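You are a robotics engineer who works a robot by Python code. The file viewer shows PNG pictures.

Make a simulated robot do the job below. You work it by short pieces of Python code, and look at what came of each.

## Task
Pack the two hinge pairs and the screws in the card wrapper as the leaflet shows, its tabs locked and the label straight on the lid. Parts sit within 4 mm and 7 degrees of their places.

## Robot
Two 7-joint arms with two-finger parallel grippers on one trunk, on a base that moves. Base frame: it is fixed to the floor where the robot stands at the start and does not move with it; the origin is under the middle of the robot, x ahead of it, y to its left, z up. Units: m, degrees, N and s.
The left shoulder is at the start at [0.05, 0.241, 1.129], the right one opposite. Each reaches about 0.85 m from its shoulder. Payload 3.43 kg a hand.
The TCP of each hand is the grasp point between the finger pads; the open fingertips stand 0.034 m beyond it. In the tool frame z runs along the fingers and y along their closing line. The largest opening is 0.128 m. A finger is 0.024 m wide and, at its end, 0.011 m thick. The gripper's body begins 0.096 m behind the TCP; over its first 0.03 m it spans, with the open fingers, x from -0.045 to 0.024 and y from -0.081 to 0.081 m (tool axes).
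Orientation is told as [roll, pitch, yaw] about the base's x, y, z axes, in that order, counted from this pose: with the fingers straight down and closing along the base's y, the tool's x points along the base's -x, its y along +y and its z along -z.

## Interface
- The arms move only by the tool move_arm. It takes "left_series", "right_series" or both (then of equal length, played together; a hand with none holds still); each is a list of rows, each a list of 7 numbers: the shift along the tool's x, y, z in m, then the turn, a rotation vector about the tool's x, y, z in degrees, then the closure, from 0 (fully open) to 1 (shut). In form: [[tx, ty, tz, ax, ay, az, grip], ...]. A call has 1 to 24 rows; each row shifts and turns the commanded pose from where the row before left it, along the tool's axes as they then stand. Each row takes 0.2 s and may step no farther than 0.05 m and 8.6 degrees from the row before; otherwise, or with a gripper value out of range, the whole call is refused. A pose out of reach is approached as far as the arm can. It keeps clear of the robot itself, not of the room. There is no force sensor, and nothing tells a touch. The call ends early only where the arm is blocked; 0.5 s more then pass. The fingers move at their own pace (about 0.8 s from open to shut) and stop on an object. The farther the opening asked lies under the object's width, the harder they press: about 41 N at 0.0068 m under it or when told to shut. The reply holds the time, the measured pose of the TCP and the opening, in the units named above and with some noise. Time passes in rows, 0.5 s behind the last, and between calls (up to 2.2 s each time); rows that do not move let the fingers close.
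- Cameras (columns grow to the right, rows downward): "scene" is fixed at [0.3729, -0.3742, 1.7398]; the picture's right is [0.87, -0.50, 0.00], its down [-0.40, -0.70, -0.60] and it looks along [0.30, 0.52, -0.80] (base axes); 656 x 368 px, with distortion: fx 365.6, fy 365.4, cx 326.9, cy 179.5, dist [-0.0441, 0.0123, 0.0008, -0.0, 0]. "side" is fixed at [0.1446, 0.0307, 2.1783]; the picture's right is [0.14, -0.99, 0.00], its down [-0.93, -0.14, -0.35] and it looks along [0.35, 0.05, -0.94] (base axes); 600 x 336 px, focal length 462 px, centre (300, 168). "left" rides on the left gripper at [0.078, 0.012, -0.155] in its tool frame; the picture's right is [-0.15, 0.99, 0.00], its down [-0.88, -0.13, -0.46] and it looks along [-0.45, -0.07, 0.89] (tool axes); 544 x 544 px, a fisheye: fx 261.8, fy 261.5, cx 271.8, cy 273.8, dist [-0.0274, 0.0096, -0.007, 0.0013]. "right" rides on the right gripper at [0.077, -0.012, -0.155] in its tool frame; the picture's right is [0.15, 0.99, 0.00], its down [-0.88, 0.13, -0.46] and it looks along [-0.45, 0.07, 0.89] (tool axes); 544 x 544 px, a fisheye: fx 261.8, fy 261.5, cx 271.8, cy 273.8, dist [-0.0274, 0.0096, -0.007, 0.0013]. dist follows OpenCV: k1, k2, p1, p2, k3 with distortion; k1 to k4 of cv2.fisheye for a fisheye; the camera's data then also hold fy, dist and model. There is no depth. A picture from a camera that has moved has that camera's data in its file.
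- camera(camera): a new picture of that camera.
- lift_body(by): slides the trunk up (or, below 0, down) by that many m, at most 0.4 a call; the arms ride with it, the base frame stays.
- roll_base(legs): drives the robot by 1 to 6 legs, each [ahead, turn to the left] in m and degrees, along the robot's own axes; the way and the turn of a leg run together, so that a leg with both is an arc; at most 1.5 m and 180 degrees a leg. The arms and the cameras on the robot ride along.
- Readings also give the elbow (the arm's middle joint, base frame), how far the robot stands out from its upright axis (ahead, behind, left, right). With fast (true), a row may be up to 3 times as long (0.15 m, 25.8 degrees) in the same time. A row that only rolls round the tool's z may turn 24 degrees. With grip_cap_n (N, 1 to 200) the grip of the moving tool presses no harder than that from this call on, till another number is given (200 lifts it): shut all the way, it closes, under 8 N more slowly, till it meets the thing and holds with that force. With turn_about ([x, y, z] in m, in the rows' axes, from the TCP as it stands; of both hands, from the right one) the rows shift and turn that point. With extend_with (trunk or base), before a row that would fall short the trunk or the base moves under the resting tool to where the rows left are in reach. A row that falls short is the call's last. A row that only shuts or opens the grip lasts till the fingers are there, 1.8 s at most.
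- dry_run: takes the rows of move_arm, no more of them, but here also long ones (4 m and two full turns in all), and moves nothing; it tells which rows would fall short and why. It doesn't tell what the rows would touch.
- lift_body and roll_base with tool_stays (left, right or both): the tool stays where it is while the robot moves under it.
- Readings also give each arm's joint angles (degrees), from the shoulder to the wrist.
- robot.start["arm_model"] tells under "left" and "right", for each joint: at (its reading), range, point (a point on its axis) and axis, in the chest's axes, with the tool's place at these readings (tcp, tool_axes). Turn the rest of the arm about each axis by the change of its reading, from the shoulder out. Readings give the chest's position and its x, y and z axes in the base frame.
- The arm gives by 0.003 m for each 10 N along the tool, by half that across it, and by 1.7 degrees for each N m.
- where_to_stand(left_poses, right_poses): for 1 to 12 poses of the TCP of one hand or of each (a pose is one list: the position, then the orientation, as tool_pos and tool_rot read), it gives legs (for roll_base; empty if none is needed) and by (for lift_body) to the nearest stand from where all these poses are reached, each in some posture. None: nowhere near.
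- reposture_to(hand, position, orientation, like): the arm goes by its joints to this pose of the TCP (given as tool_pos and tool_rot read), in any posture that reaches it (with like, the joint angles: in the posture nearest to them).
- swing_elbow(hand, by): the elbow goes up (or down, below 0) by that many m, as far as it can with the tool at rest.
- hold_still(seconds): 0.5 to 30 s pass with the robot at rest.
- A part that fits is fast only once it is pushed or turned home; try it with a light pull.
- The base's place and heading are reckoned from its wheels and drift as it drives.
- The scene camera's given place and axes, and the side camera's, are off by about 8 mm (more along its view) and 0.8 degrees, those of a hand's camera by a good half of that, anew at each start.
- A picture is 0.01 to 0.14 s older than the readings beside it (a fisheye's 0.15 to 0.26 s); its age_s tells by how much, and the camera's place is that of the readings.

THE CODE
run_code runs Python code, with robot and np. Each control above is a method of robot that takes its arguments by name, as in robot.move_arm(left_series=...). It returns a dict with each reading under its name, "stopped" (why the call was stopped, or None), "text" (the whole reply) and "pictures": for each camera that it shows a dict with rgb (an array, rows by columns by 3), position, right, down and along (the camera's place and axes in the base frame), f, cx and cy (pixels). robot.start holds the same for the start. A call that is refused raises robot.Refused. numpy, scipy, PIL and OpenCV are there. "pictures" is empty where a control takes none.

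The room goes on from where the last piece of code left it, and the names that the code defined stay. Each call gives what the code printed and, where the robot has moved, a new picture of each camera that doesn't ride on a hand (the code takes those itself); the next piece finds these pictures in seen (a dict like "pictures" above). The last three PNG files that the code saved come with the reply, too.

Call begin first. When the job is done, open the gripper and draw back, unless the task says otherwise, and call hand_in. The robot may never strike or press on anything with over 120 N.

Request:
begin()

```text
The code runs in /workdir/runs/start0.
clock: 0.0
left_tool_pos: [0.4147, 0.2945, 1.1524]
left_tool_rot: [0.0, 0.0, 0.1]
left_finger_gap: 0.1281
left_joint angles: [-23.0, 137.4, 43.0, 92.7, 133.4, -96.2, 32.5]
left_elbow: [0.1569, 0.4418, 1.3402]
right_tool_pos: [0.2925, -0.0845, 1.1954]
right_tool_rot: [-0.1, 0.0, 0.1]
right_finger_gap: 0.128
right_joint angles: [122.7, 24.1, -67.2, 101.1, -49.6, 115.2, -87.3]
right_elbow: [0.2899, -0.3506, 1.2921]
trunk travel left (down, up): [-0.3, 0.101]
robot x, y, heading: [-0.0007, 0.0015, 0.1]
stands out: [0.461, 0.28, 0.516, 0.416]
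chest position: [0.0003, -0.0001, 1.1287]
chest axes: [[1.0, 0.0, 0.0], [0.0, 1.0, 0.0], [0.0, 0.0, 1.0]]
at 0 s; pictures: scene, side
```

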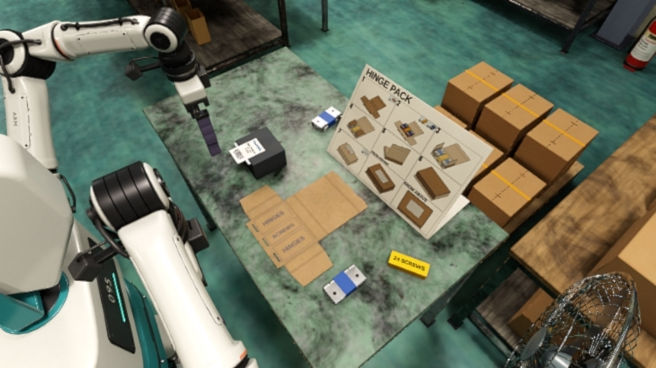

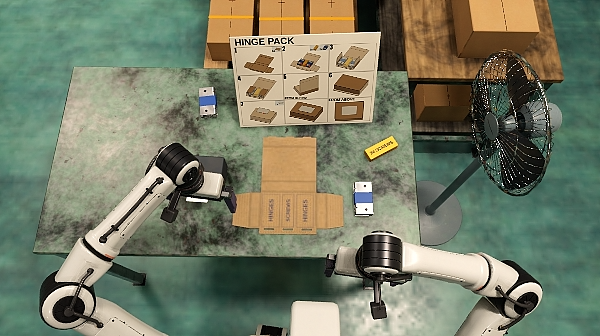

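```python
from PIL import Image
import cv2, json
def save(p,name,scale=2,crop=None):
    a=p['rgb'] if isinstance(p,dict) else p
    if crop: a=a[crop[1]:crop[3],crop[0]:crop[2]]
    a=cv2.resize(a,None,fx=scale,fy=scale,interpolation=cv2.INTER_CUBIC)
    Image.fromarray(a).save(name)
print(robot.start.keys())
print(robot.start['arm_model'])
for c in ['left','right']:
    r=robot.camera(camera=c)
    p=r['pictures'][c]
    print({k:v for k,v in p.items() if k!='rgb'})
    save(p,c+'.png',1.5)
s=robot.start['pictures']
for c in s: print({k:v for k,v in s[c].items() if k!='rgb'})
save(s['side'],'side.png',5,(170,20,430,250))
```

```text
dict_keys(['stopped', 'text', 'clock', 'left_tool_pos', 'left_tool_rot', 'left_finger_gap', 'left_joint angles', 'left_elbow', 'right_tool_pos', 'right_tool_rot', 'right_finger_gap', 'right_joint angles', 'right_elbow', 'trunk travel left (down, up)', 'robot x, y, heading', 'stands out', 'chest position', 'chest axes', 'pictures', 'arm_model'])
{'left': {'at': [-22.98, 137.35, 43.04, 92.65, 133.38, -96.21, 32.46], 'range': [[-66.0, 170.0], [-23.0, 147.0], [-147.0, 147.0], [2.0, 144.0], [-164.0, 164.0], [-115.0, 115.0], [-172.0, 172.0]], 'point': [[0.05, 0.1767, 0.0], [0.05, 0.2411, 0.0], [0.0767, 0.3042, 0.063], [0.1561, 0.4411, 0.2127], [0.2432, 0.403, 0.2368], [0.4144, 0.2943, 0.259], [0.4144, 0.2943, 0.204]], 'axis': [[0.0, -1.0, 0.0], [0.9206, 0.0, -0.3904], [-0.2872, -0.6775, -0.6772], [0.435, 0.5376, -0.7223], [-0.8392, 0.5329, -0.1088], [-0.536, -0.8442, -0.0003], [-0.0007, 0.0001, 1.0]], 'slides': [False, False, False, False, False, False, False], 'tcp': [0.4145, 0.2943, 0.023], 'tool_axes': [[-1.0, -0.0009, -0.0007], [-0.0009, 1.0, -0.0001], [0.0007, -0.0001, -1.0]]}, 'right': {'at': [122.69, 24.1, -67.15, 101.08, -49.64, 115.16,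 -87.3], 'range': [[-66.0, 170.0], [-23.0, 147.0], [-147.0, 147.0], [2.0, 144.0], [-164.0, 164.0], [-115.0, 115.0], [-172.0, 172.0]], 'point': [[0.05, -0.1768, 0.0], [0.05, -0.2412, 0.0], [0.1214, -0.2791, 0.0459], [0.2903, -0.3509, 0.1635], [0.3017, -0.2689, 0.216], [0.2929, -0.0845, 0.3028], [0.2929, -0.0844, 0.2478]], 'axis': [[0.0, -1.0, 0.0], [0.5402, 0.0, -0.8416], [0.7682, -0.4083, 0.4931], [-0.6312, -0.3545, 0.6899], [-0.0428, 0.904, 0.4253], [-0.9989, -0.0475, 0.0004], [-0.0004, 0.0001, -1.0]], 'slides': [False, False, False, False, False, False, False], 'tcp': [0.2928, -0.0844, 0.0668], 'tool_axes': [[-1.0, -0.0004, 0.0004], [-0.0004, 1.0, 0.0001], [-0.0004, 0.0001, -1.0]]}}
{'position': array([0.3378, 0.3062, 1.307 ]), 'right': array([ 1.456e-01,  9.894e-01, -9.000e-04]), 'down': array([ 0.8807, -0.1292,  0.4557]), 'along': array([ 0.4508, -0.0672, -0.8901]), 'f': 261.8, 'cx': 271.8, 'cy': 273.8, 'fy': 261.5, 'dist': array([-0.0274,  0.0096, -0.007 ,  0.0013]), 'model': 'fisheye', 'age_s': 0.253}
{'position': array([ 0.2149, -0.096 ,  1.3517]), 'right': array([-0.1478,  0.989 , -0.0012]), 'down': array([0.8808, 0.1322, 0.4547]), 'along': array([ 0.4499,  0.0662, -0.8906]), 'f': 261.8, 'cx': 271.8, 'cy': 273.8, 'fy': 261.5, 'dist': array([-0.0274,  0.0096, -0.007 ,  0.0013]), 'model': 'fisheye', 'age_s': 0.196}
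{'position': array([ 0.3729, -0.3742,  1.7398]), 'right': array([ 0.8661, -0.4998,  0.    ]), 'down': array([-0.4015, -0.6957, -0.5956]), 'along': array([ 0.2977,  0.5159, -0.8033]), 'f': 365.6, 'cx': 326.9, 'cy': 179.5, 'fy': 365.4, 'dist': array([-0.0441,  0.0123,  0.0008, -0.    ,  0.    ]), 'model': 'radial', 'age_s': 0.033}
{'position': array([ 0.2149, -0.096 ,  1.3517]), 'right': array([-0.1478,  0.989 , -0.0012]), 'down': array([0.8808, 0.1322, 0.4547]), 'along': array([ 0.4499,  0.0662, -0.8906]), 'f': 261.8, 'cx': 271.8, 'cy': 273.8, 'fy': 261.5, 'dist': array([-0.0274,  0.0096, -0.007 ,  0.0013]), 'model': 'fisheye', 'age_s': 0.196}
{'position': array([0.3378, 0.3062, 1.307 ]), 'right': array([ 1.456e-01,  9.894e-01, -9.000e-04]), 'down': array([ 0.8807, -0.1292,  0.4557]), 'along': array([ 0.4508, -0.0672, -0.8901]), 'f': 261.8, 'cx': 271.8, 'cy': 273.8, 'fy': 261.5, 'dist': array([-0.0274,  0.0096, -0.007 ,  0.0013]), 'model': 'fisheye', 'age_s': 0.253}
{'position': array([0.1446, 0.0307, 2.1783]), 'right': array([ 0.1447, -0.9895,  0.    ]), 'down': array([-0.926 , -0.1354, -0.3523]), 'along': array([ 0.3486,  0.051 , -0.9359]), 'f': 461.6, 'cx': 300.0, 'cy': 168.0, 'age_s': 0.025}
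at 0 s; pictures: left.png, right.png, side.png
```

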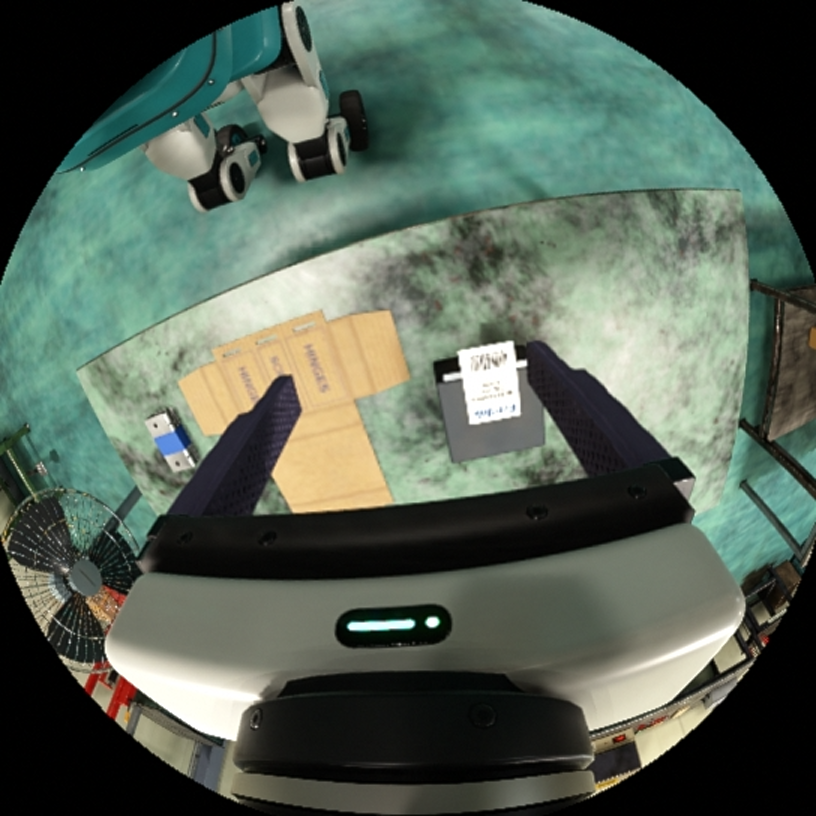

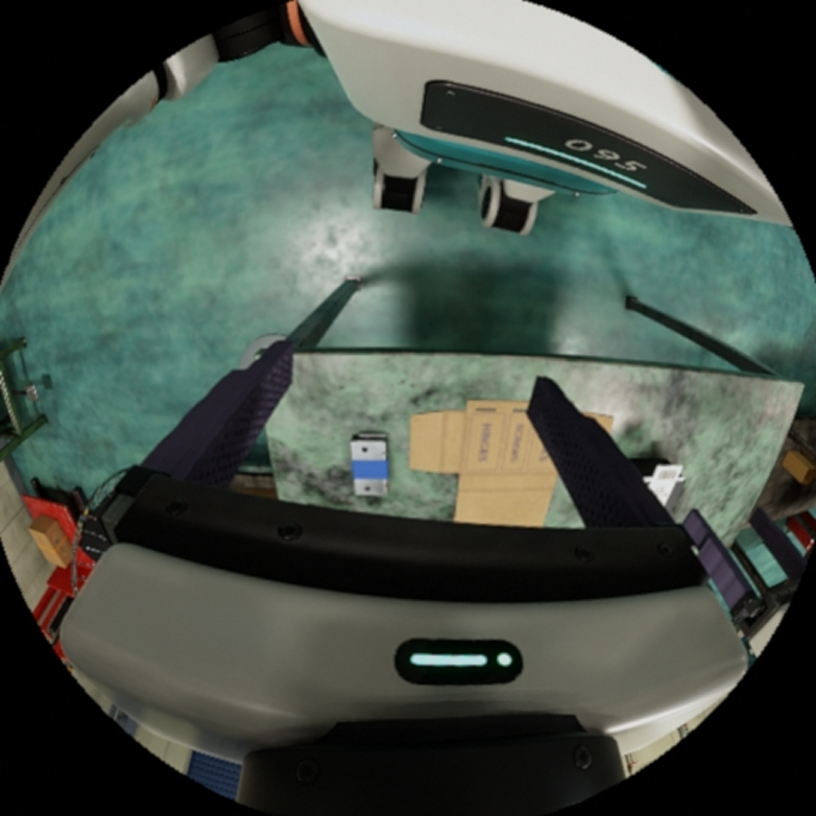

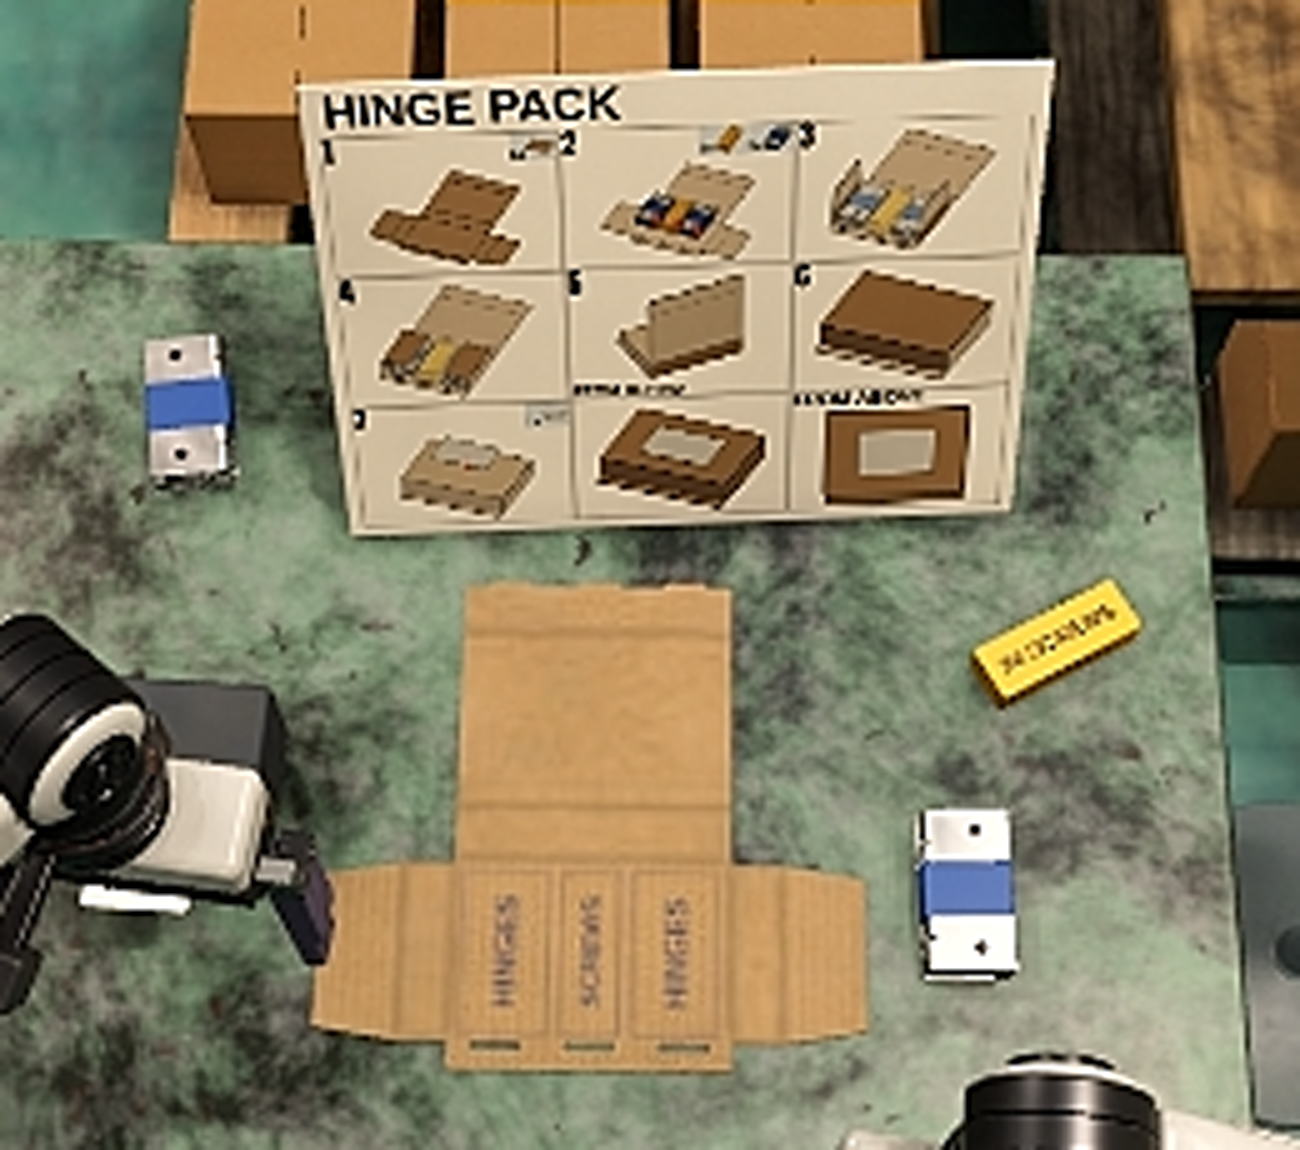

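```python
from scipy.spatial.transform import Rotation as Rot
from scipy.optimize import least_squares
R0=np.diag([-1.,1,-1])
def rpy2R(r): return Rot.from_euler('xyz',r,degrees=True).as_matrix()@R0
def R2rpy(R): return Rot.from_matrix(R@R0).as_euler('xyz',degrees=True)
def camR(p):
    M=np.array([p['right'],p['down'],p['along']],float).T
    U,_,V=np.linalg.svd(M); return U@V
def Kof(p): return np.array([[p['f'],0,p['cx']],[0,p.get('fy',p['f']),p['cy']],[0,0,1.]])
def proj(p,X):
    X=np.atleast_2d(np.array(X,float)); Y=(X-p['position'])@camR(p)
    fx=p['f'];fy=p.get('fy',fx)
    if p.get('model')=='fisheye':
        r=np.hypot(Y[:,0],Y[:,1])+1e-12; th=np.arctan2(r,Y[:,2]); k=p['dist']
        td=th*(1+k[0]*th**2+k[1]*th**4+k[2]*th**6+k[3]*th**8)
        return np.c_[fx*td*Y[:,0]/r+p['cx'],fy*td*Y[:,1]/r+p['cy']]
    x=Y[:,0]/Y[:,2];y=Y[:,1]/Y[:,2]
    if 'dist' in p and p['dist'] is not None:
        k1,k2,p1,p2,k3=p['dist'];r2=x*x+y*y;d=1+k1*r2+k2*r2**2+k3*r2**3
        x,y=x*d+2*p1*x*y+p2*(r2+2*x*x),y*d+p1*(r2+2*y*y)+2*p2*x*y
    return np.c_[fx*x+p['cx'],fy*y+p['cy']]
def ray(p,uv):
    u,v=uv;fx=p['f'];fy=p.get('fy',fx);x=(u-p['cx'])/fx;y=(v-p['cy'])/fy
    if p.get('model')=='fisheye':
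        td=np.hypot(x,y)+1e-12;k=p['dist'];th=td
        for _ in range(20): th=td/(1+k[0]*th**2+k[1]*th**4+k[2]*th**6+k[3]*th**8)
        d=np.array([np.sin(th)*x/td,np.sin(th)*y/td,np.cos(th)])
    else:
        if 'dist' in p and p['dist'] is not None:
            x,y=cv2.undistortPoints(np.array([[[u,v]]],float),Kof(p),np.array(p['dist'],float))[0,0]
        d=np.array([x,y,1.]);d/=np.linalg.norm(d)
    return camR(p)@d
def onz(p,uv,z):
    d=ray(p,uv);return p['position']+d*(z-p['position'][2])/d[2]
def tri(obs):
    A=np.zeros((3,3));b=np.zeros(3)
    for p,uv in obs:
        d=ray(p,uv);M=np.eye(3)-np.outer(d,d);A+=M;b+=M@p['position']
    X=np.linalg.solve(A,b)
    return X,[np.round(proj(p,X)[0]-uv,1) for p,uv in obs]
np.set_printoptions(precision=4,suppress=True,linewidth=150)
S0=robot.start['pictures']
sc,sd=S0['scene'],S0['side']
def sdp(x,y): return (170+x/5-0.4,20+y/5-0.4)
for n,a,b in [('lid far L',(331,171),sdp(467,588)),('lid far R',(367,207),sdp(732,590)),('base near R',(281,266),sdp(732,1070)),('leaf BL',(327,150),sdp(352,535)),('leaf BR',(428,238),sdp(1012,510)),('leaf TL',(366,64),sdp(297,85)),('leaf TR',(494,147),sdp(1053,61)),('tableFR',(509,235),sdp(1185,256)),('tableNL',(143,109),(33,252))]:
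    print(n,tri([(sc,a),(sd,b)]))
save(sc,'scene.png',4,(200,50,520,320))
```

```text
lid far L (array([0.7399, 0.2383, 0.8206]), [array([-0.4,  0.3]), array([ 0. , -0.5])])
lid far R (array([0.7643, 0.069 , 0.8189]), [array([-0.5,  0.4]), array([ 0.1, -0.6])])
base near R (array([0.4582, 0.0289, 0.814 ]), [array([-1.7,  1.8]), array([-0.3, -2.2])])
leaf BL (array([0.7689, 0.3187, 0.8226]), [array([-1.1,  0.9]), array([ 0.1, -1.5])])
leaf BR (array([ 0.849 , -0.1046,  0.8243]), [array([-1.6,  1.2]), array([ 0.3, -1.7])])
leaf TL (array([0.9154, 0.3449, 1.0922]), [array([-0.9,  0.7]), array([ 0.3, -1.2])])
leaf TR (array([ 0.9923, -0.0765,  1.098 ]), [array([-2.5,  1.3]), array([ 1. , -2.1])])
tableFR (array([ 1.072 , -0.2087,  0.8018]), [array([-1.5,  0.8]), array([ 0.5, -1.3])])
tableNL (array([0.2809, 0.8524, 0.8086]), [array([-0.9,  0.8]), array([-0.1, -1.5])])
at 0 s; pictures: scene.png
```

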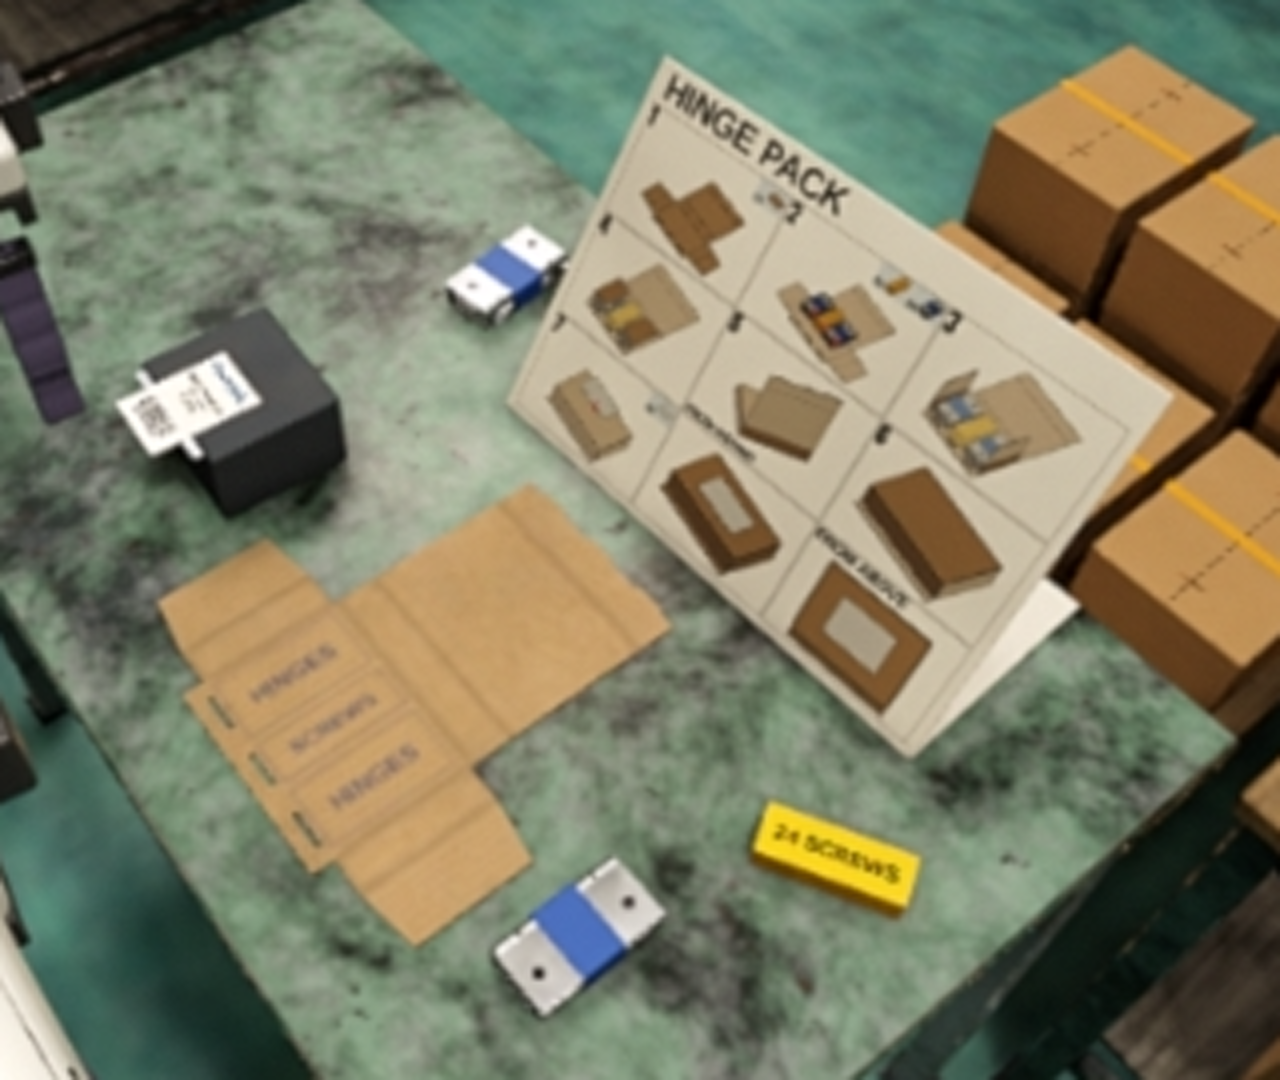

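```python
from scipy.spatial.transform import Slerp
last=dict(robot.start)
CMD={h:[np.array(last[h+'_tool_pos'],float),rpy2R(last[h+'_tool_rot']),0.0] for h in ['left','right']}
def upd(r):
    global last
    for k,v in r.items():
        if k not in('pictures',): last[k]=v
def meas(h): return np.array(last[h+'_tool_pos'],float),rpy2R(last[h+'_tool_rot'])
def sync(h):
    CMD[h][0],CMD[h][1]=meas(h)
def interp(p0,Ra,p1,Rb,g,step=0.04,ang=7.5,n=None):
    rv=Rot.from_matrix(Ra.T@Rb).as_rotvec()
    if n is None: n=max(1,int(np.ceil(max(np.linalg.norm(p1-p0)/step,np.degrees(np.linalg.norm(rv))/ang)-1e-9)))
    return [(p0+(p1-p0)*(i+1)/n,Ra@Rot.from_rotvec(rv*(i+1)/n).as_matrix(),g) for i in range(n)]
def rows_of(start,poses):
    p,R=start[0],start[1];rows=[]
    for q,Q,g in poses:
        rows.append([float(x) for x in list(R.T@(q-p))+list(Rot.from_matrix(R.T@Q).as_rotvec(degrees=True))+[g]]);p,R=q,Q
    return rows
def report(h):
    p,R=meas(h)
    e=p-CMD[h][0];ea=Rot.from_matrix(R@CMD[h][1].T).as_rotvec(degrees=True)
    print(h,'pos',p,'rot',np.round(last[h+'_tool_rot'],1),'gap',last[h+'_finger_gap'],'err mm',np.round(e*1000,1),'deg',np.round(ea,1),'J',last[h+'_joint angles'])
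def play(left=None,right=None,quiet=False,**kw):
    P={h:v for h,v in(('left',left),('right',right)) if v}
    n=max(len(v) for v in P.values())
    for h in P: P[h]=list(P[h])+[P[h][-1]]*(n-len(P[h]))
    for i in range(0,n,24):
        a={h+'_series':rows_of(CMD[h],P[h][i:i+24]) for h in P}
        r=robot.move_arm(**a,**kw);upd(r)
        for h in P: CMD[h]=list(P[h][min(i+23,n-1)])
        if r['stopped']:
            print('STOPPED',r['stopped']);print(r['text'])
            for h in P: report(h);sync(h)
            return False
    if not quiet:
        for h in P: report(h)
    return True
def asR(R): 
    R=np.array(R,float); return rpy2R(R) if R.shape==(3,) else R
def path(h,wps,step=0.04,ang=7.5):
    p,R,g=CMD[h];out=[]
    for w in wps:
        q=p if w[0] is None else np.array(w[0],float);Q=R if len(w)<2 or w[1] is None else asR(w[1]);gg=g if len(w)<3 or w[2] is None else w[2]
        out+=interp(p,R,q,Q,gg,step,ang);p,R,g=q,Q,gg
    return out
def go(h,p=None,R=None,g=None,step=0.04,ang=7.5,**kw):
    return play(**{h:path(h,[(p,R,g)],step,ang)},**kw)
def dry(h,wps):
    p,R,g=CMD[h];poses=[]
    for w in wps:
        p=p if w[0] is None else np.array(w[0],float);R=R if len(w)<2 or w[1] is None else asR(w[1]);poses.append((p,R,g))
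    r=robot.dry_run(**{h+'_series':rows_of(CMD[h],poses)});print(r['text']);return r
def cam(c):
    r=robot.camera(camera=c);upd(r);return r['pictures'][c]
def rect(p,O,ex,ey,w,h,res=0.0005):
    # picture of plane: O top-left, ex right, ey down
    W=int(w/res);H=int(h/res);u,v=np.meshgrid(np.arange(W),np.arange(H))
    X=np.array(O)+u.reshape(-1,1)*res*np.array(ex)+v.reshape(-1,1)*res*np.array(ey)
    uv=proj(p,X).astype(np.float32)
    return cv2.remap(p['rgb'],uv[:,0].reshape(H,W),uv[:,1].reshape(H,W),cv2.INTER_CUBIC)
dry('right',[([0.5,-0.05,1.15],[0,-30,8]),([0.76,0.08,1.05],[0,-60,8])])
```

```text
every row is in reach
at 0 s; pictures: scene, side
```

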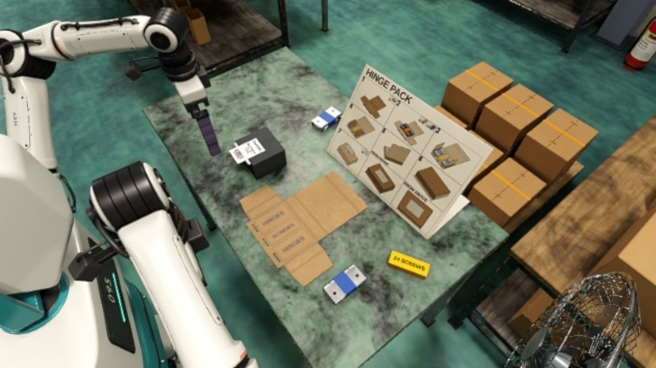

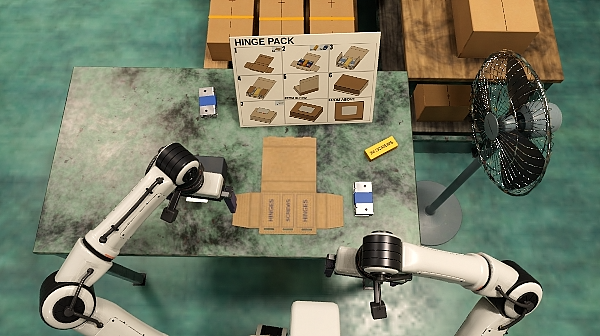

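```python
play(right=path('right',[([0.5,-0.05,1.15],[0,-30,8]),([0.76,0.08,1.06],[0,-60,8])]))
p=cam('right');L1=p
save(p,'right.png',2)
TL=np.array([0.9154,0.3449,1.0922]);TR=np.array([0.9923,-0.0765,1.098]);BL=np.array([0.7689,0.3187,0.8226])
ex=(TR-TL)/np.linalg.norm(TR-TL);ey=BL-TL;ey-=ex*(ex@ey);ey/=np.linalg.norm(ey)
LF=(TL-0.02*ex-0.02*ey,ex,ey)
Image.fromarray(rect(p,*LF,0.47,0.35,0.0004)).save('leaf.png')
```

```text
right pos [0.7613 0.0787 1.0636] rot [  0.5 -59.9   7.5] gap 0.128 err mm [ 1.3 -1.3  3.6] deg [ 0.2  0.1 -0.1] J [100.9, -11.3, -103.7, 38.5, -119.8, 47.7, -119.2]
at 4 s; pictures: scene, side, right.png, leaf.png
```

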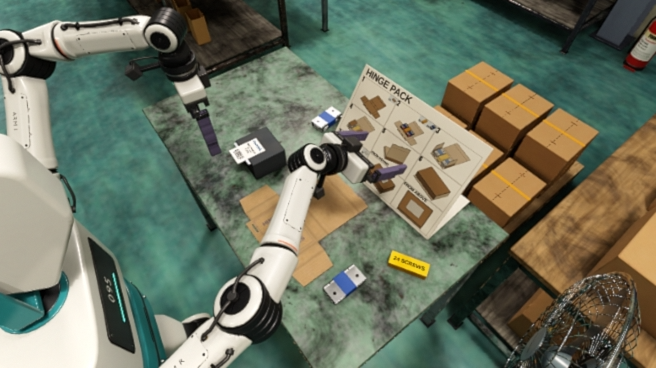

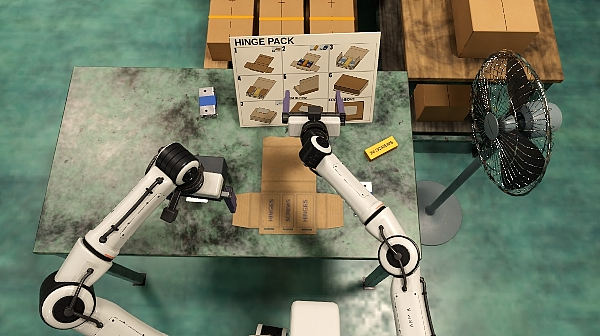

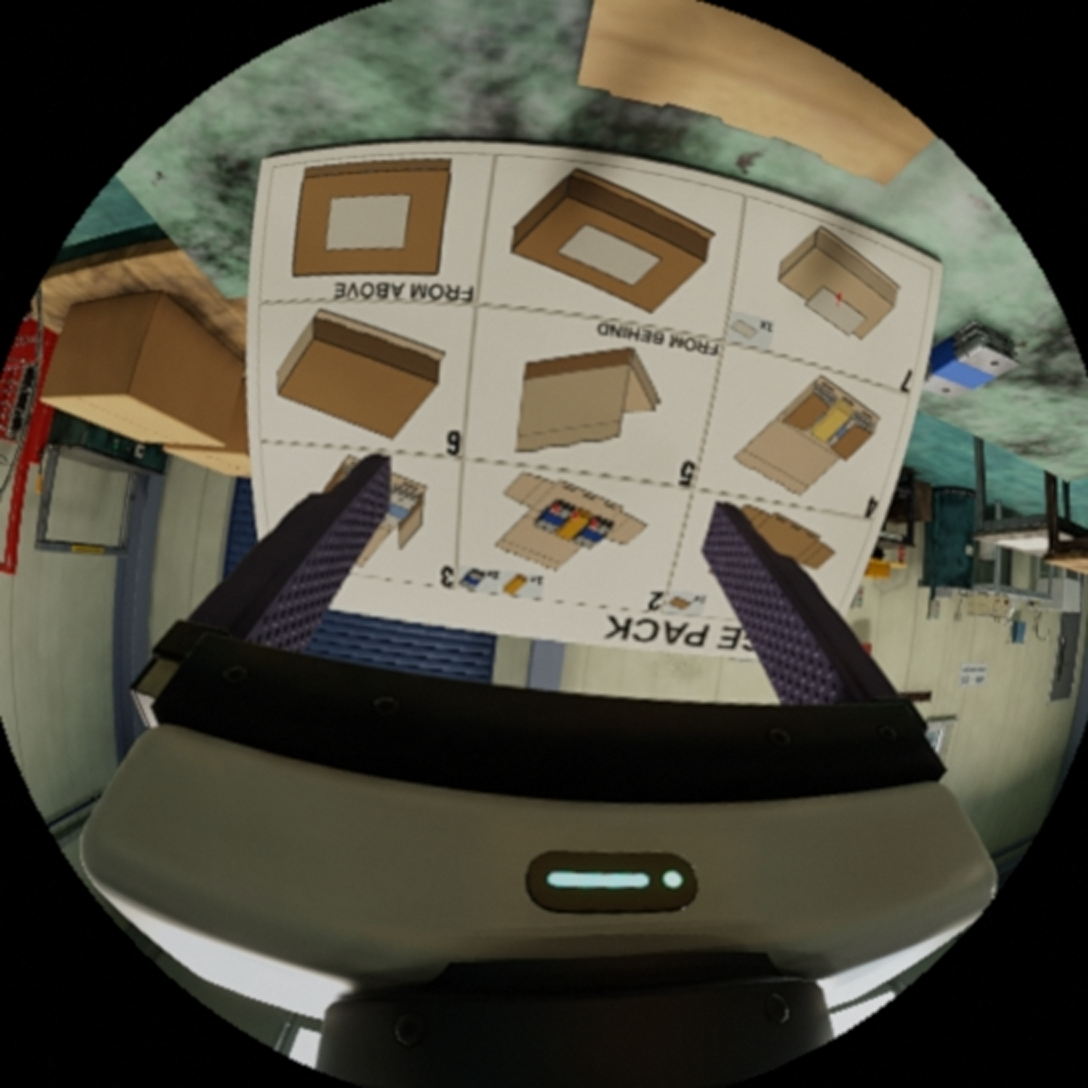

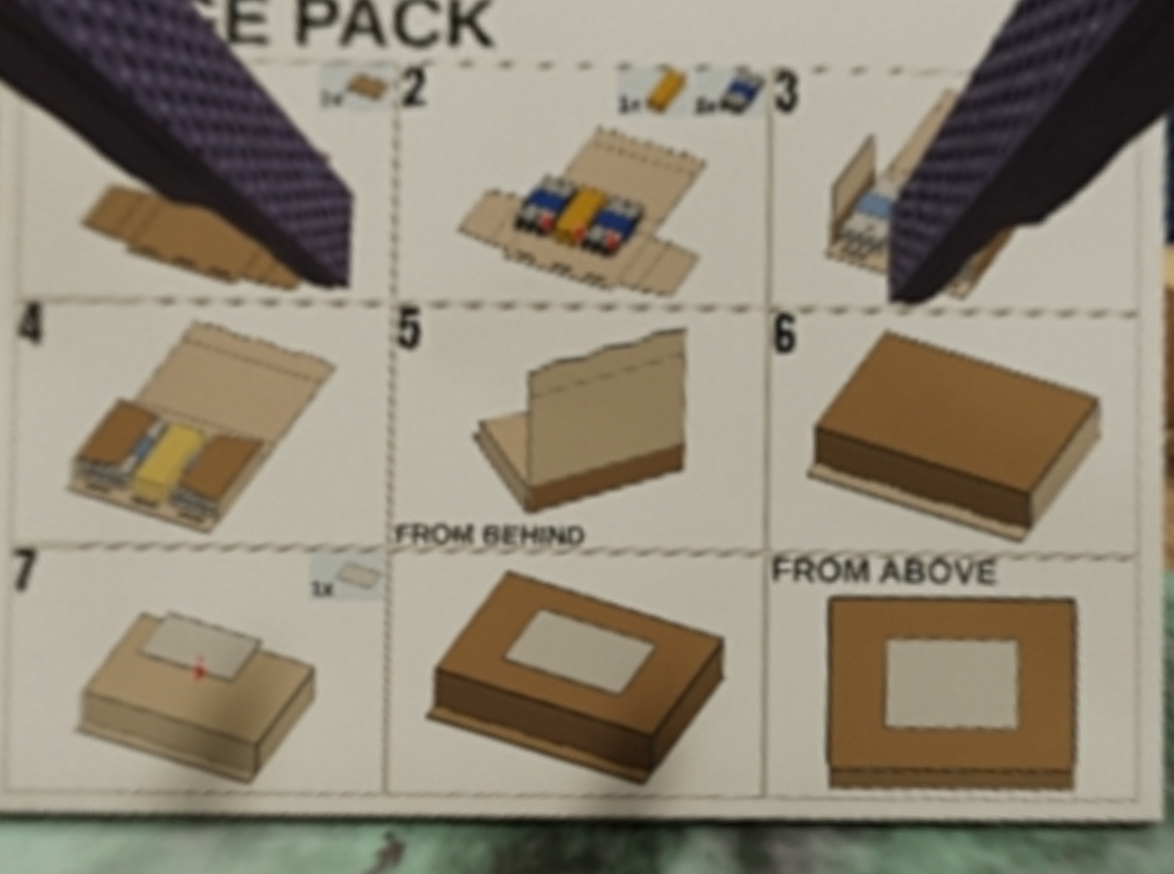

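```python
r=dry('right',[([0.83,0.06,1.15],[0,-65,12])])
if 'every row' in r['text']:
    go('right',[0.83,0.06,1.15],[0,-65,12])
    p=cam('right');L2=p
    Image.fromarray(rect(p,*LF,0.47,0.35,0.0004)).save('leaf.png')
```

```text
right hand would fall short: row 1 (row 1: the arm would meet the robot's body; short by 0.068 m and 4.0 degrees; no clear posture reaches the last pose from here; it does with the base 0.1 m ahead and 0.0 to the left; with extend_with the robot looks for a place from which the rows are in reach)
at 4 s; pictures: scene, side
```

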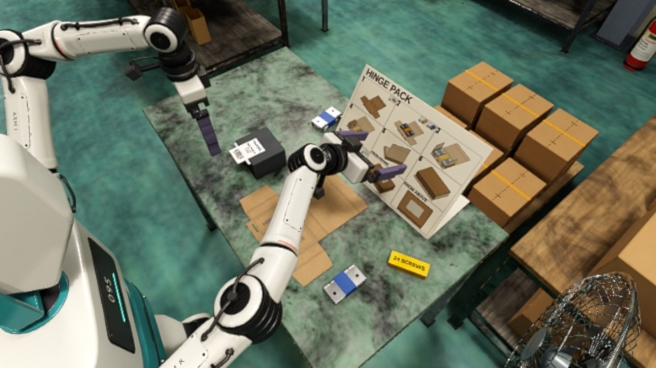

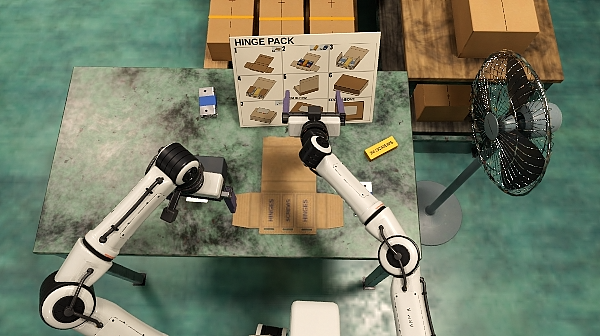

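```python
r=dry('right',[([0.81,0.02,1.14],[0,-80,15])])
if 'every row' in r['text']:
    go('right',[0.81,0.02,1.14],[0,-80,15])
    p=cam('right');L2=p
    Image.fromarray(rect(p,*LF,0.47,0.35,0.0004)).save('leaf.png')
```

```text
every row is in reach
right pos [0.8107 0.0196 1.1444] rot [  0.9 -80.   14.1] gap 0.128 err mm [ 0.7 -0.4  4.4] deg [ 0.2  0.  -0. ] J [102.9, 1.7, -106.8, 46.9, -143.5, 28.5, -102.6]
at 5 s; pictures: scene, side, leaf.png
```

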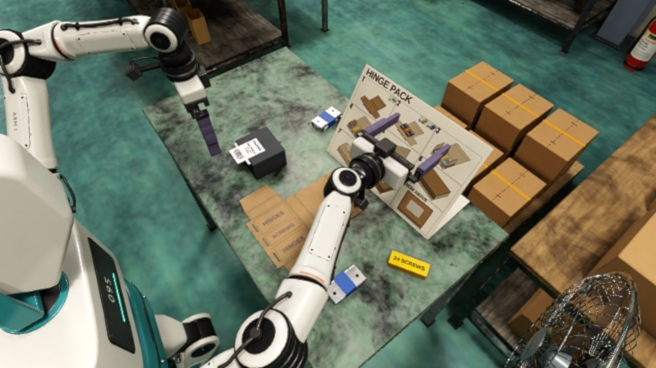

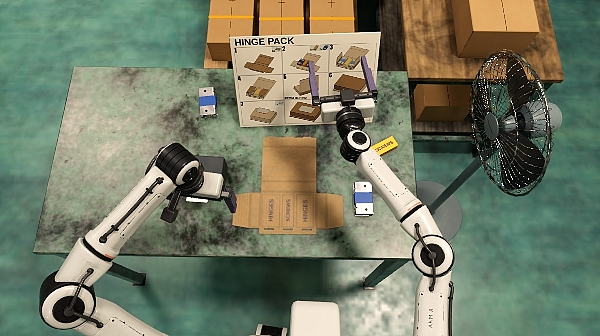

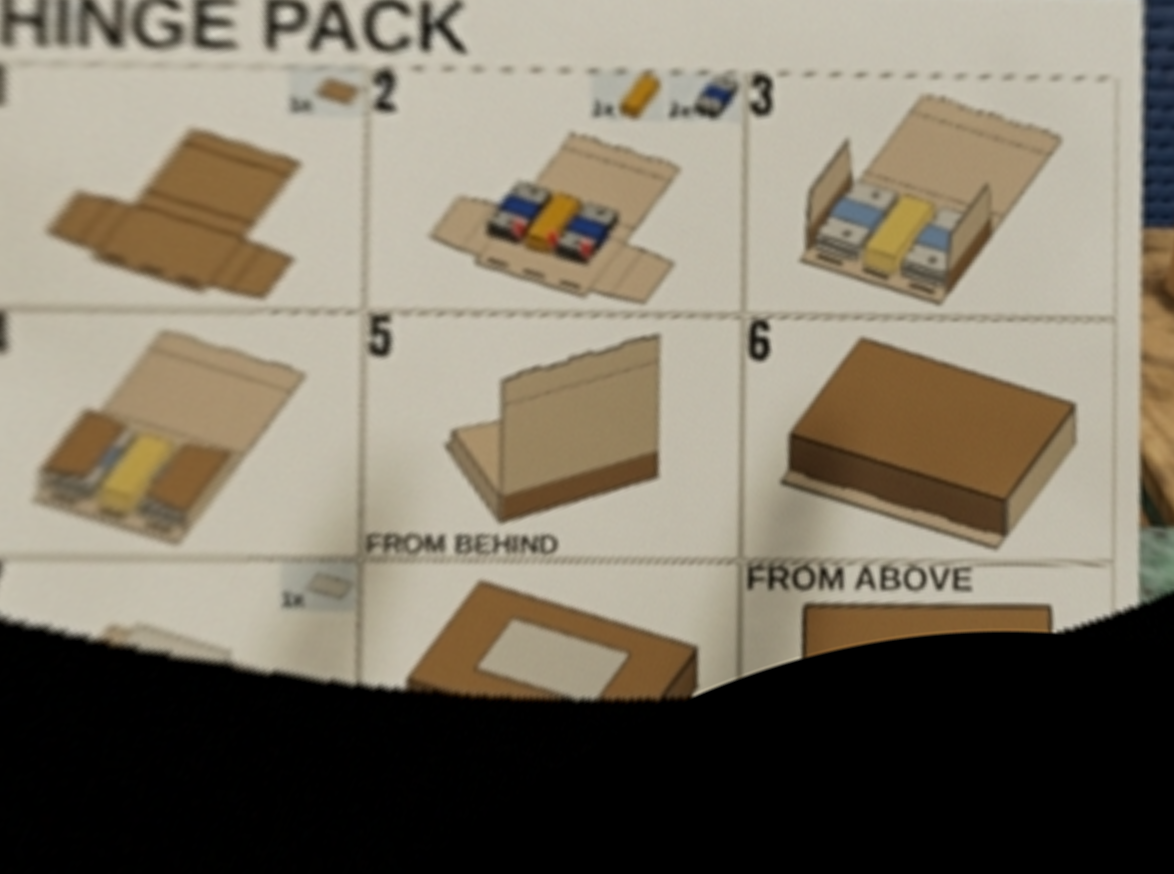

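```python
VIEWS=[]
def view(h,name=None):
    r=robot.hold_still(seconds=0.5);upd(r)
    p=cam(h);p=dict(p);p['hand']=h;p['tp'],p['tR']=meas(h);p['cmd']=(CMD[h][0].copy(),CMD[h][1].copy());p['base']=list(last['robot x, y, heading']);p['name']=name
    VIEWS.append(p);return p
play(right=path('right',[([0.7,-0.03,1.1],[0,-45,8]),([0.58,-0.02,1.0],[0,0,8])]))
v=view('right');report('right');print(last['chest position'],last['robot x, y, heading'])
go('right',[0.55,0.1,0.93],[0,0,8])
v=view('right');report('right');print(last['chest position'],last['robot x, y, heading'])
save(VIEWS[0],'a.png',2);save(VIEWS[1],'b.png',2)
```

```text
right pos [ 0.5789 -0.0228  1.0038] rot [0.1 0.  8.1] gap 0.128 err mm [-1.1 -2.8  3.8] deg [0.1 0.  0.1] J [104.8, -1.4, -97.8, 42.2, -73.9, 95.4, -144.7]
right pos [ 0.5792 -0.0231  1.004 ] rot [ 0.1 -0.1  8. ] gap 0.128 err mm [-0.8 -3.1  4. ] deg [ 0.1 -0.1  0. ] J [104.8, -1.4, -97.8, 42.2, -73.9, 95.4, -144.6]
[0.0003, -0.0001, 1.129] [-0.0007, 0.0015, 0.1]
right pos [0.5551 0.0769 0.9426] rot [0. 0. 8.] gap 0.128 err mm [  5.1 -23.1  12.6] deg [ 0. -0. -0.] J [98.3, -17.8, -99.0, 29.4, -76.0, 91.2, -141.3]
right pos [0.5551 0.077  0.9429] rot [ 0.1 -0.1  8. ] gap 0.128 err mm [  5.1 -23.   12.9] deg [ 0.1 -0.1  0. ] J [98.4, -17.7, -99.0, 29.6, -75.9, 91.1, -141.2]
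[0.0003, -0.0001, 1.129] [-0.0007, 0.0015, 0.1]
at 9 s; pictures: scene, side, a.png, b.png
```

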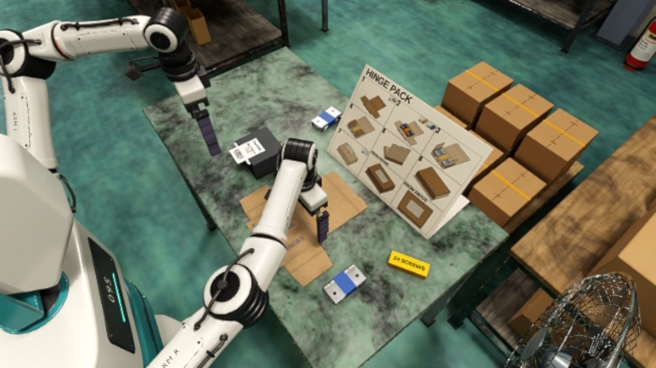

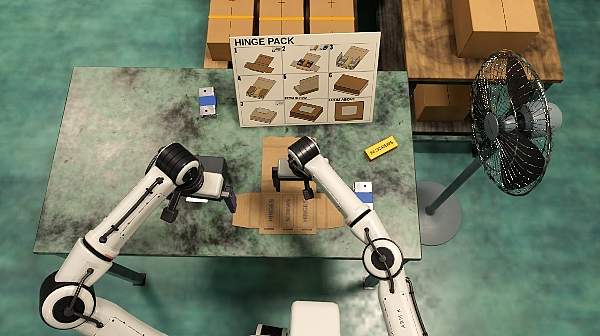

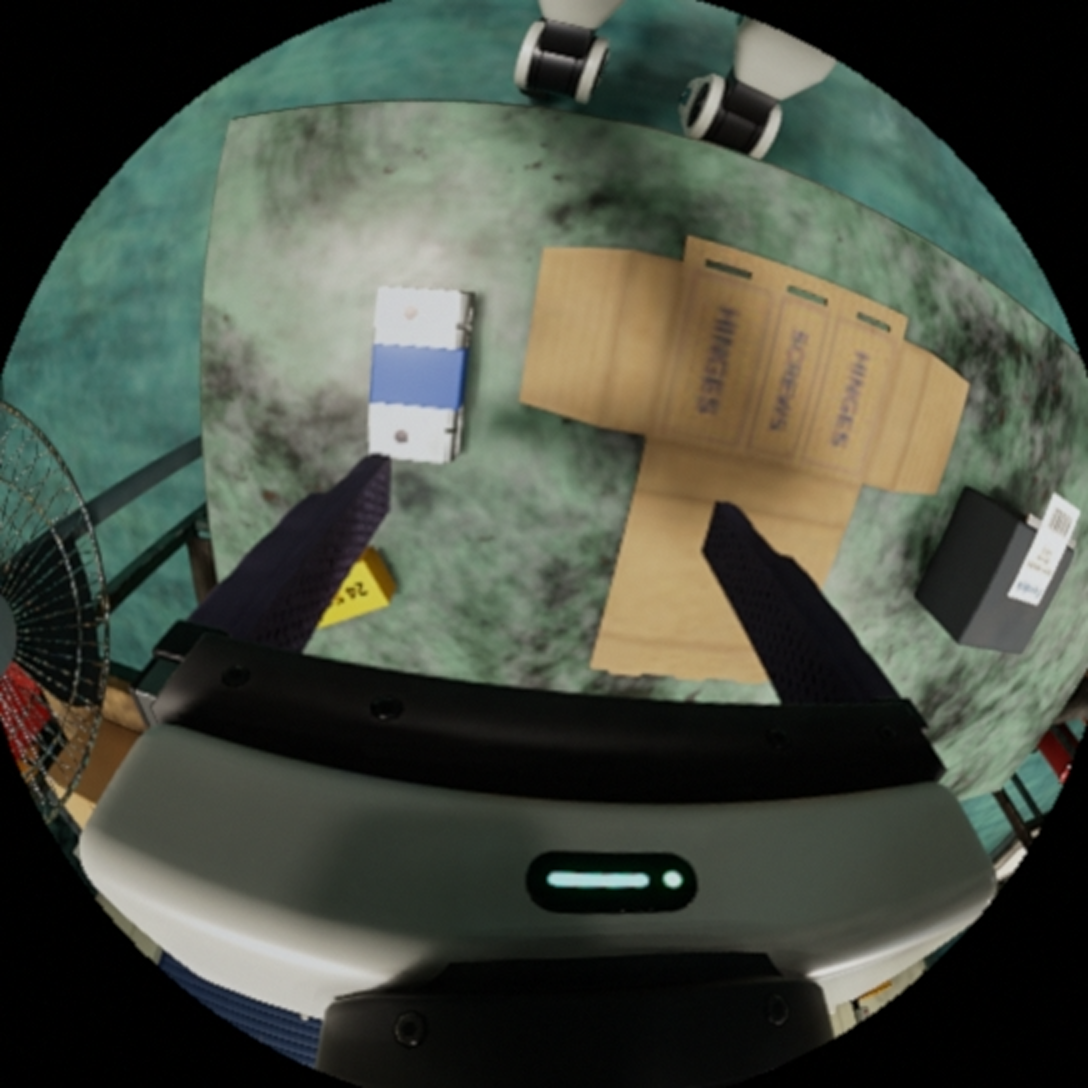

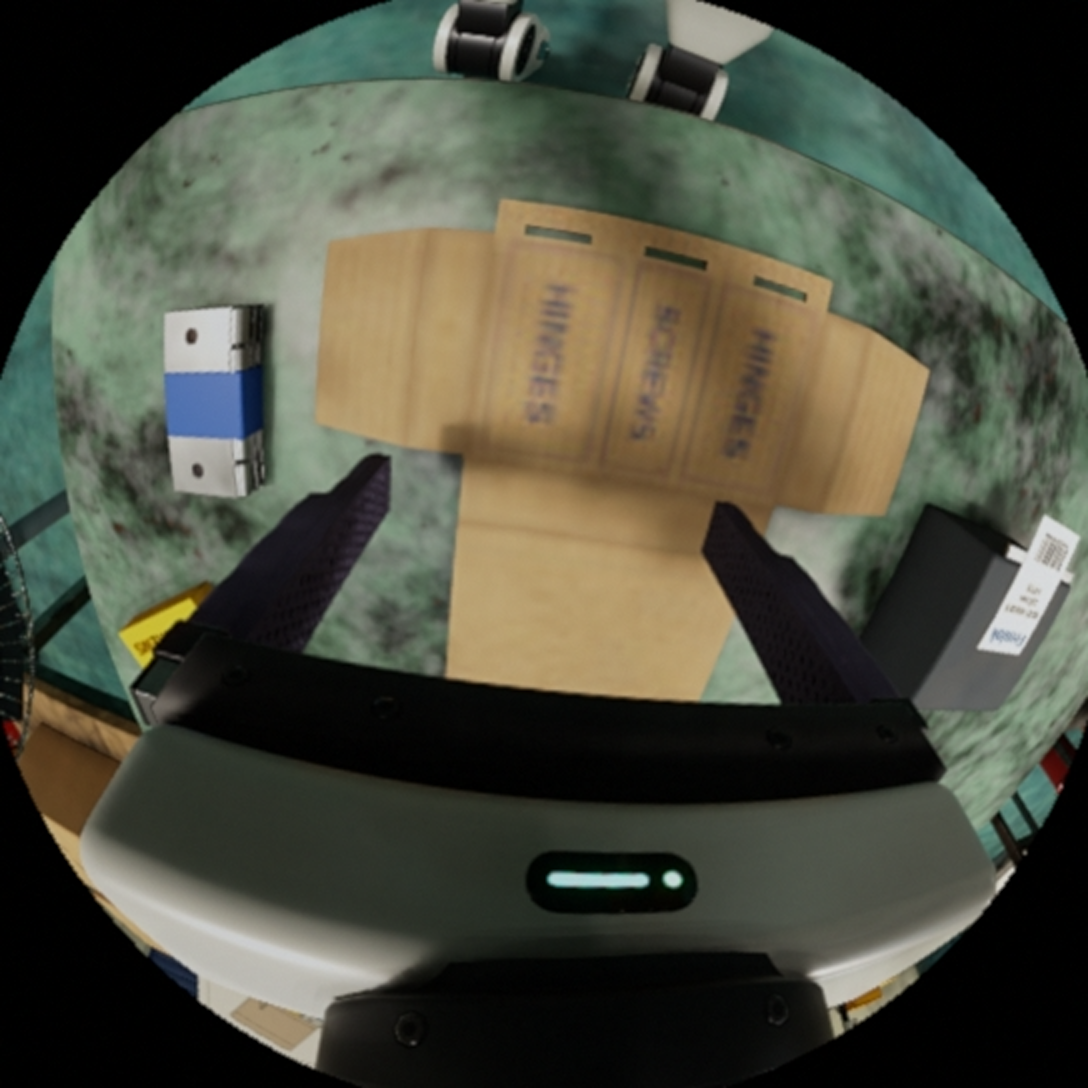

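```python
sync('right')
r=robot.move_arm(right_series=[[0,0,0,0,0,0,0]]);upd(r);print(r['text']);report('right')
go('right',[0.45,-0.1,1.05],[0,0,8]);print(last['text'])
def topview(p,x0,x1,y0,y1,z,res=0.001,grid=0.05):
    im=rect(p,[x1,y1,z],[0,-1,0],[-1,0,0],y1-y0,x1-x0,res).copy()
    if grid:
        for x in np.arange(np.ceil(x0/grid)*grid,x1,grid):
            v=int(round((x1-x)/res));cv2.line(im,(0,v),(12,v),(255,0,0),1);cv2.putText(im,'%.2f'%x,(14,v+4),0,0.4,(255,0,0),1)
        for y in np.arange(np.ceil(y0/grid)*grid,y1,grid):
            u=int(round((y1-y)/res));cv2.line(im,(u,0),(u,12),(255,0,0),1);cv2.putText(im,'%.2f'%y,(u-14,24),0,0.4,(255,0,0),1)
    return im
Image.fromarray(topview(S0['side'],0.0,1.1,-0.4,0.9,0.81,0.0012,0.1)).save('a.png')
Image.fromarray(topview(VIEWS[0],0.3,0.8,-0.3,0.4,0.81,0.0006)).save('b.png')
```

```text
clock: 9.6
left_tool_pos: [0.4147, 0.2945, 1.1524]
left_tool_rot: [0.0, 0.0, 0.1]
left_finger_gap: 0.1281
left_joint angles: [-23.0, 137.3, 43.0, 92.7, 133.4, -96.2, 32.5]
left_elbow: [0.1579, 0.4382, 1.3434]
right_tool_pos: [0.5551, 0.077, 0.943]
right_tool_rot: [0.1, -0.1, 8.0]
right_finger_gap: 0.128
right_joint angles: [98.4, -17.7, -99.0, 29.6, -75.9, 91.1, -141.2]
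right_elbow: [0.3383, -0.1273, 1.1686]
right joints allow a turn about the tool's z of: [0.0, -30.0]
trunk travel left (down, up): [-0.3, 0.101]
robot x, y, heading: [-0.0007, 0.0015, 0.1]
stands out: [0.604, 0.28, 0.516, 0.305]
chest position: [0.0003, -0.0001, 1.129]
chest axes: [[1.0, 0.0, 0.0], [0.0, 1.0, 0.0], [0.0, 0.0, 1.0]]
right pos [0.5551 0.077  0.943 ] rot [ 0.1 -0.1  8. ] gap 0.128 err mm [0.  0.  0.1] deg [0. 0. 0.] J [98.4, -17.7, -99.0, 29.6, -75.9, 91.1, -141.2]
right pos [ 0.4514 -0.0938  1.0522] rot [ 0.3 -0.3  8. ] gap 0.128 err mm [1.4 6.2 2.2] deg [ 0.3 -0.3  0. ] J [112.8, 26.1, -91.5, 91.2, -69.3, 97.6, -121.6]
clock: 11.3
left_tool_pos: [0.4148, 0.2947, 1.1522]
left_tool_rot: [-0.1, 0.0, 0.1]
left_finger_gap: 0.1281
left_joint angles: [-23.0, 137.3, 43.0, 92.7, 133.4, -96.2, 32.5]
left_elbow: [0.1579, 0.4382, 1.3434]
right_tool_pos: [0.4514, -0.0938, 1.0522]
right_tool_rot: [0.3, -0.3, 8.0]
right_finger_gap: 0.128
right_joint angles: [112.8, 26.1, -91.5, 91.2, -69.3, 97.6, -121.6]
right_elbow: [0.3175, -0.3611, 1.2418]
right joints allow a turn about the tool's z of: [320.0, -50.0]
trunk travel left (down, up): [-0.3, 0.101]
robot x, y, heading: [-0.0007, 0.0015, 0.1]
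stands out: [0.498, 0.28, 0.516, 0.419]
chest position: [0.0004, -0.0, 1.129]
chest axes: [[1.0, 0.0001, -0.0001], [-0.0001, 1.0, -0.0001], [0.0001, 0.0001, 1.0]]
at 11 s; pictures: scene, side, a.png, b.png
```

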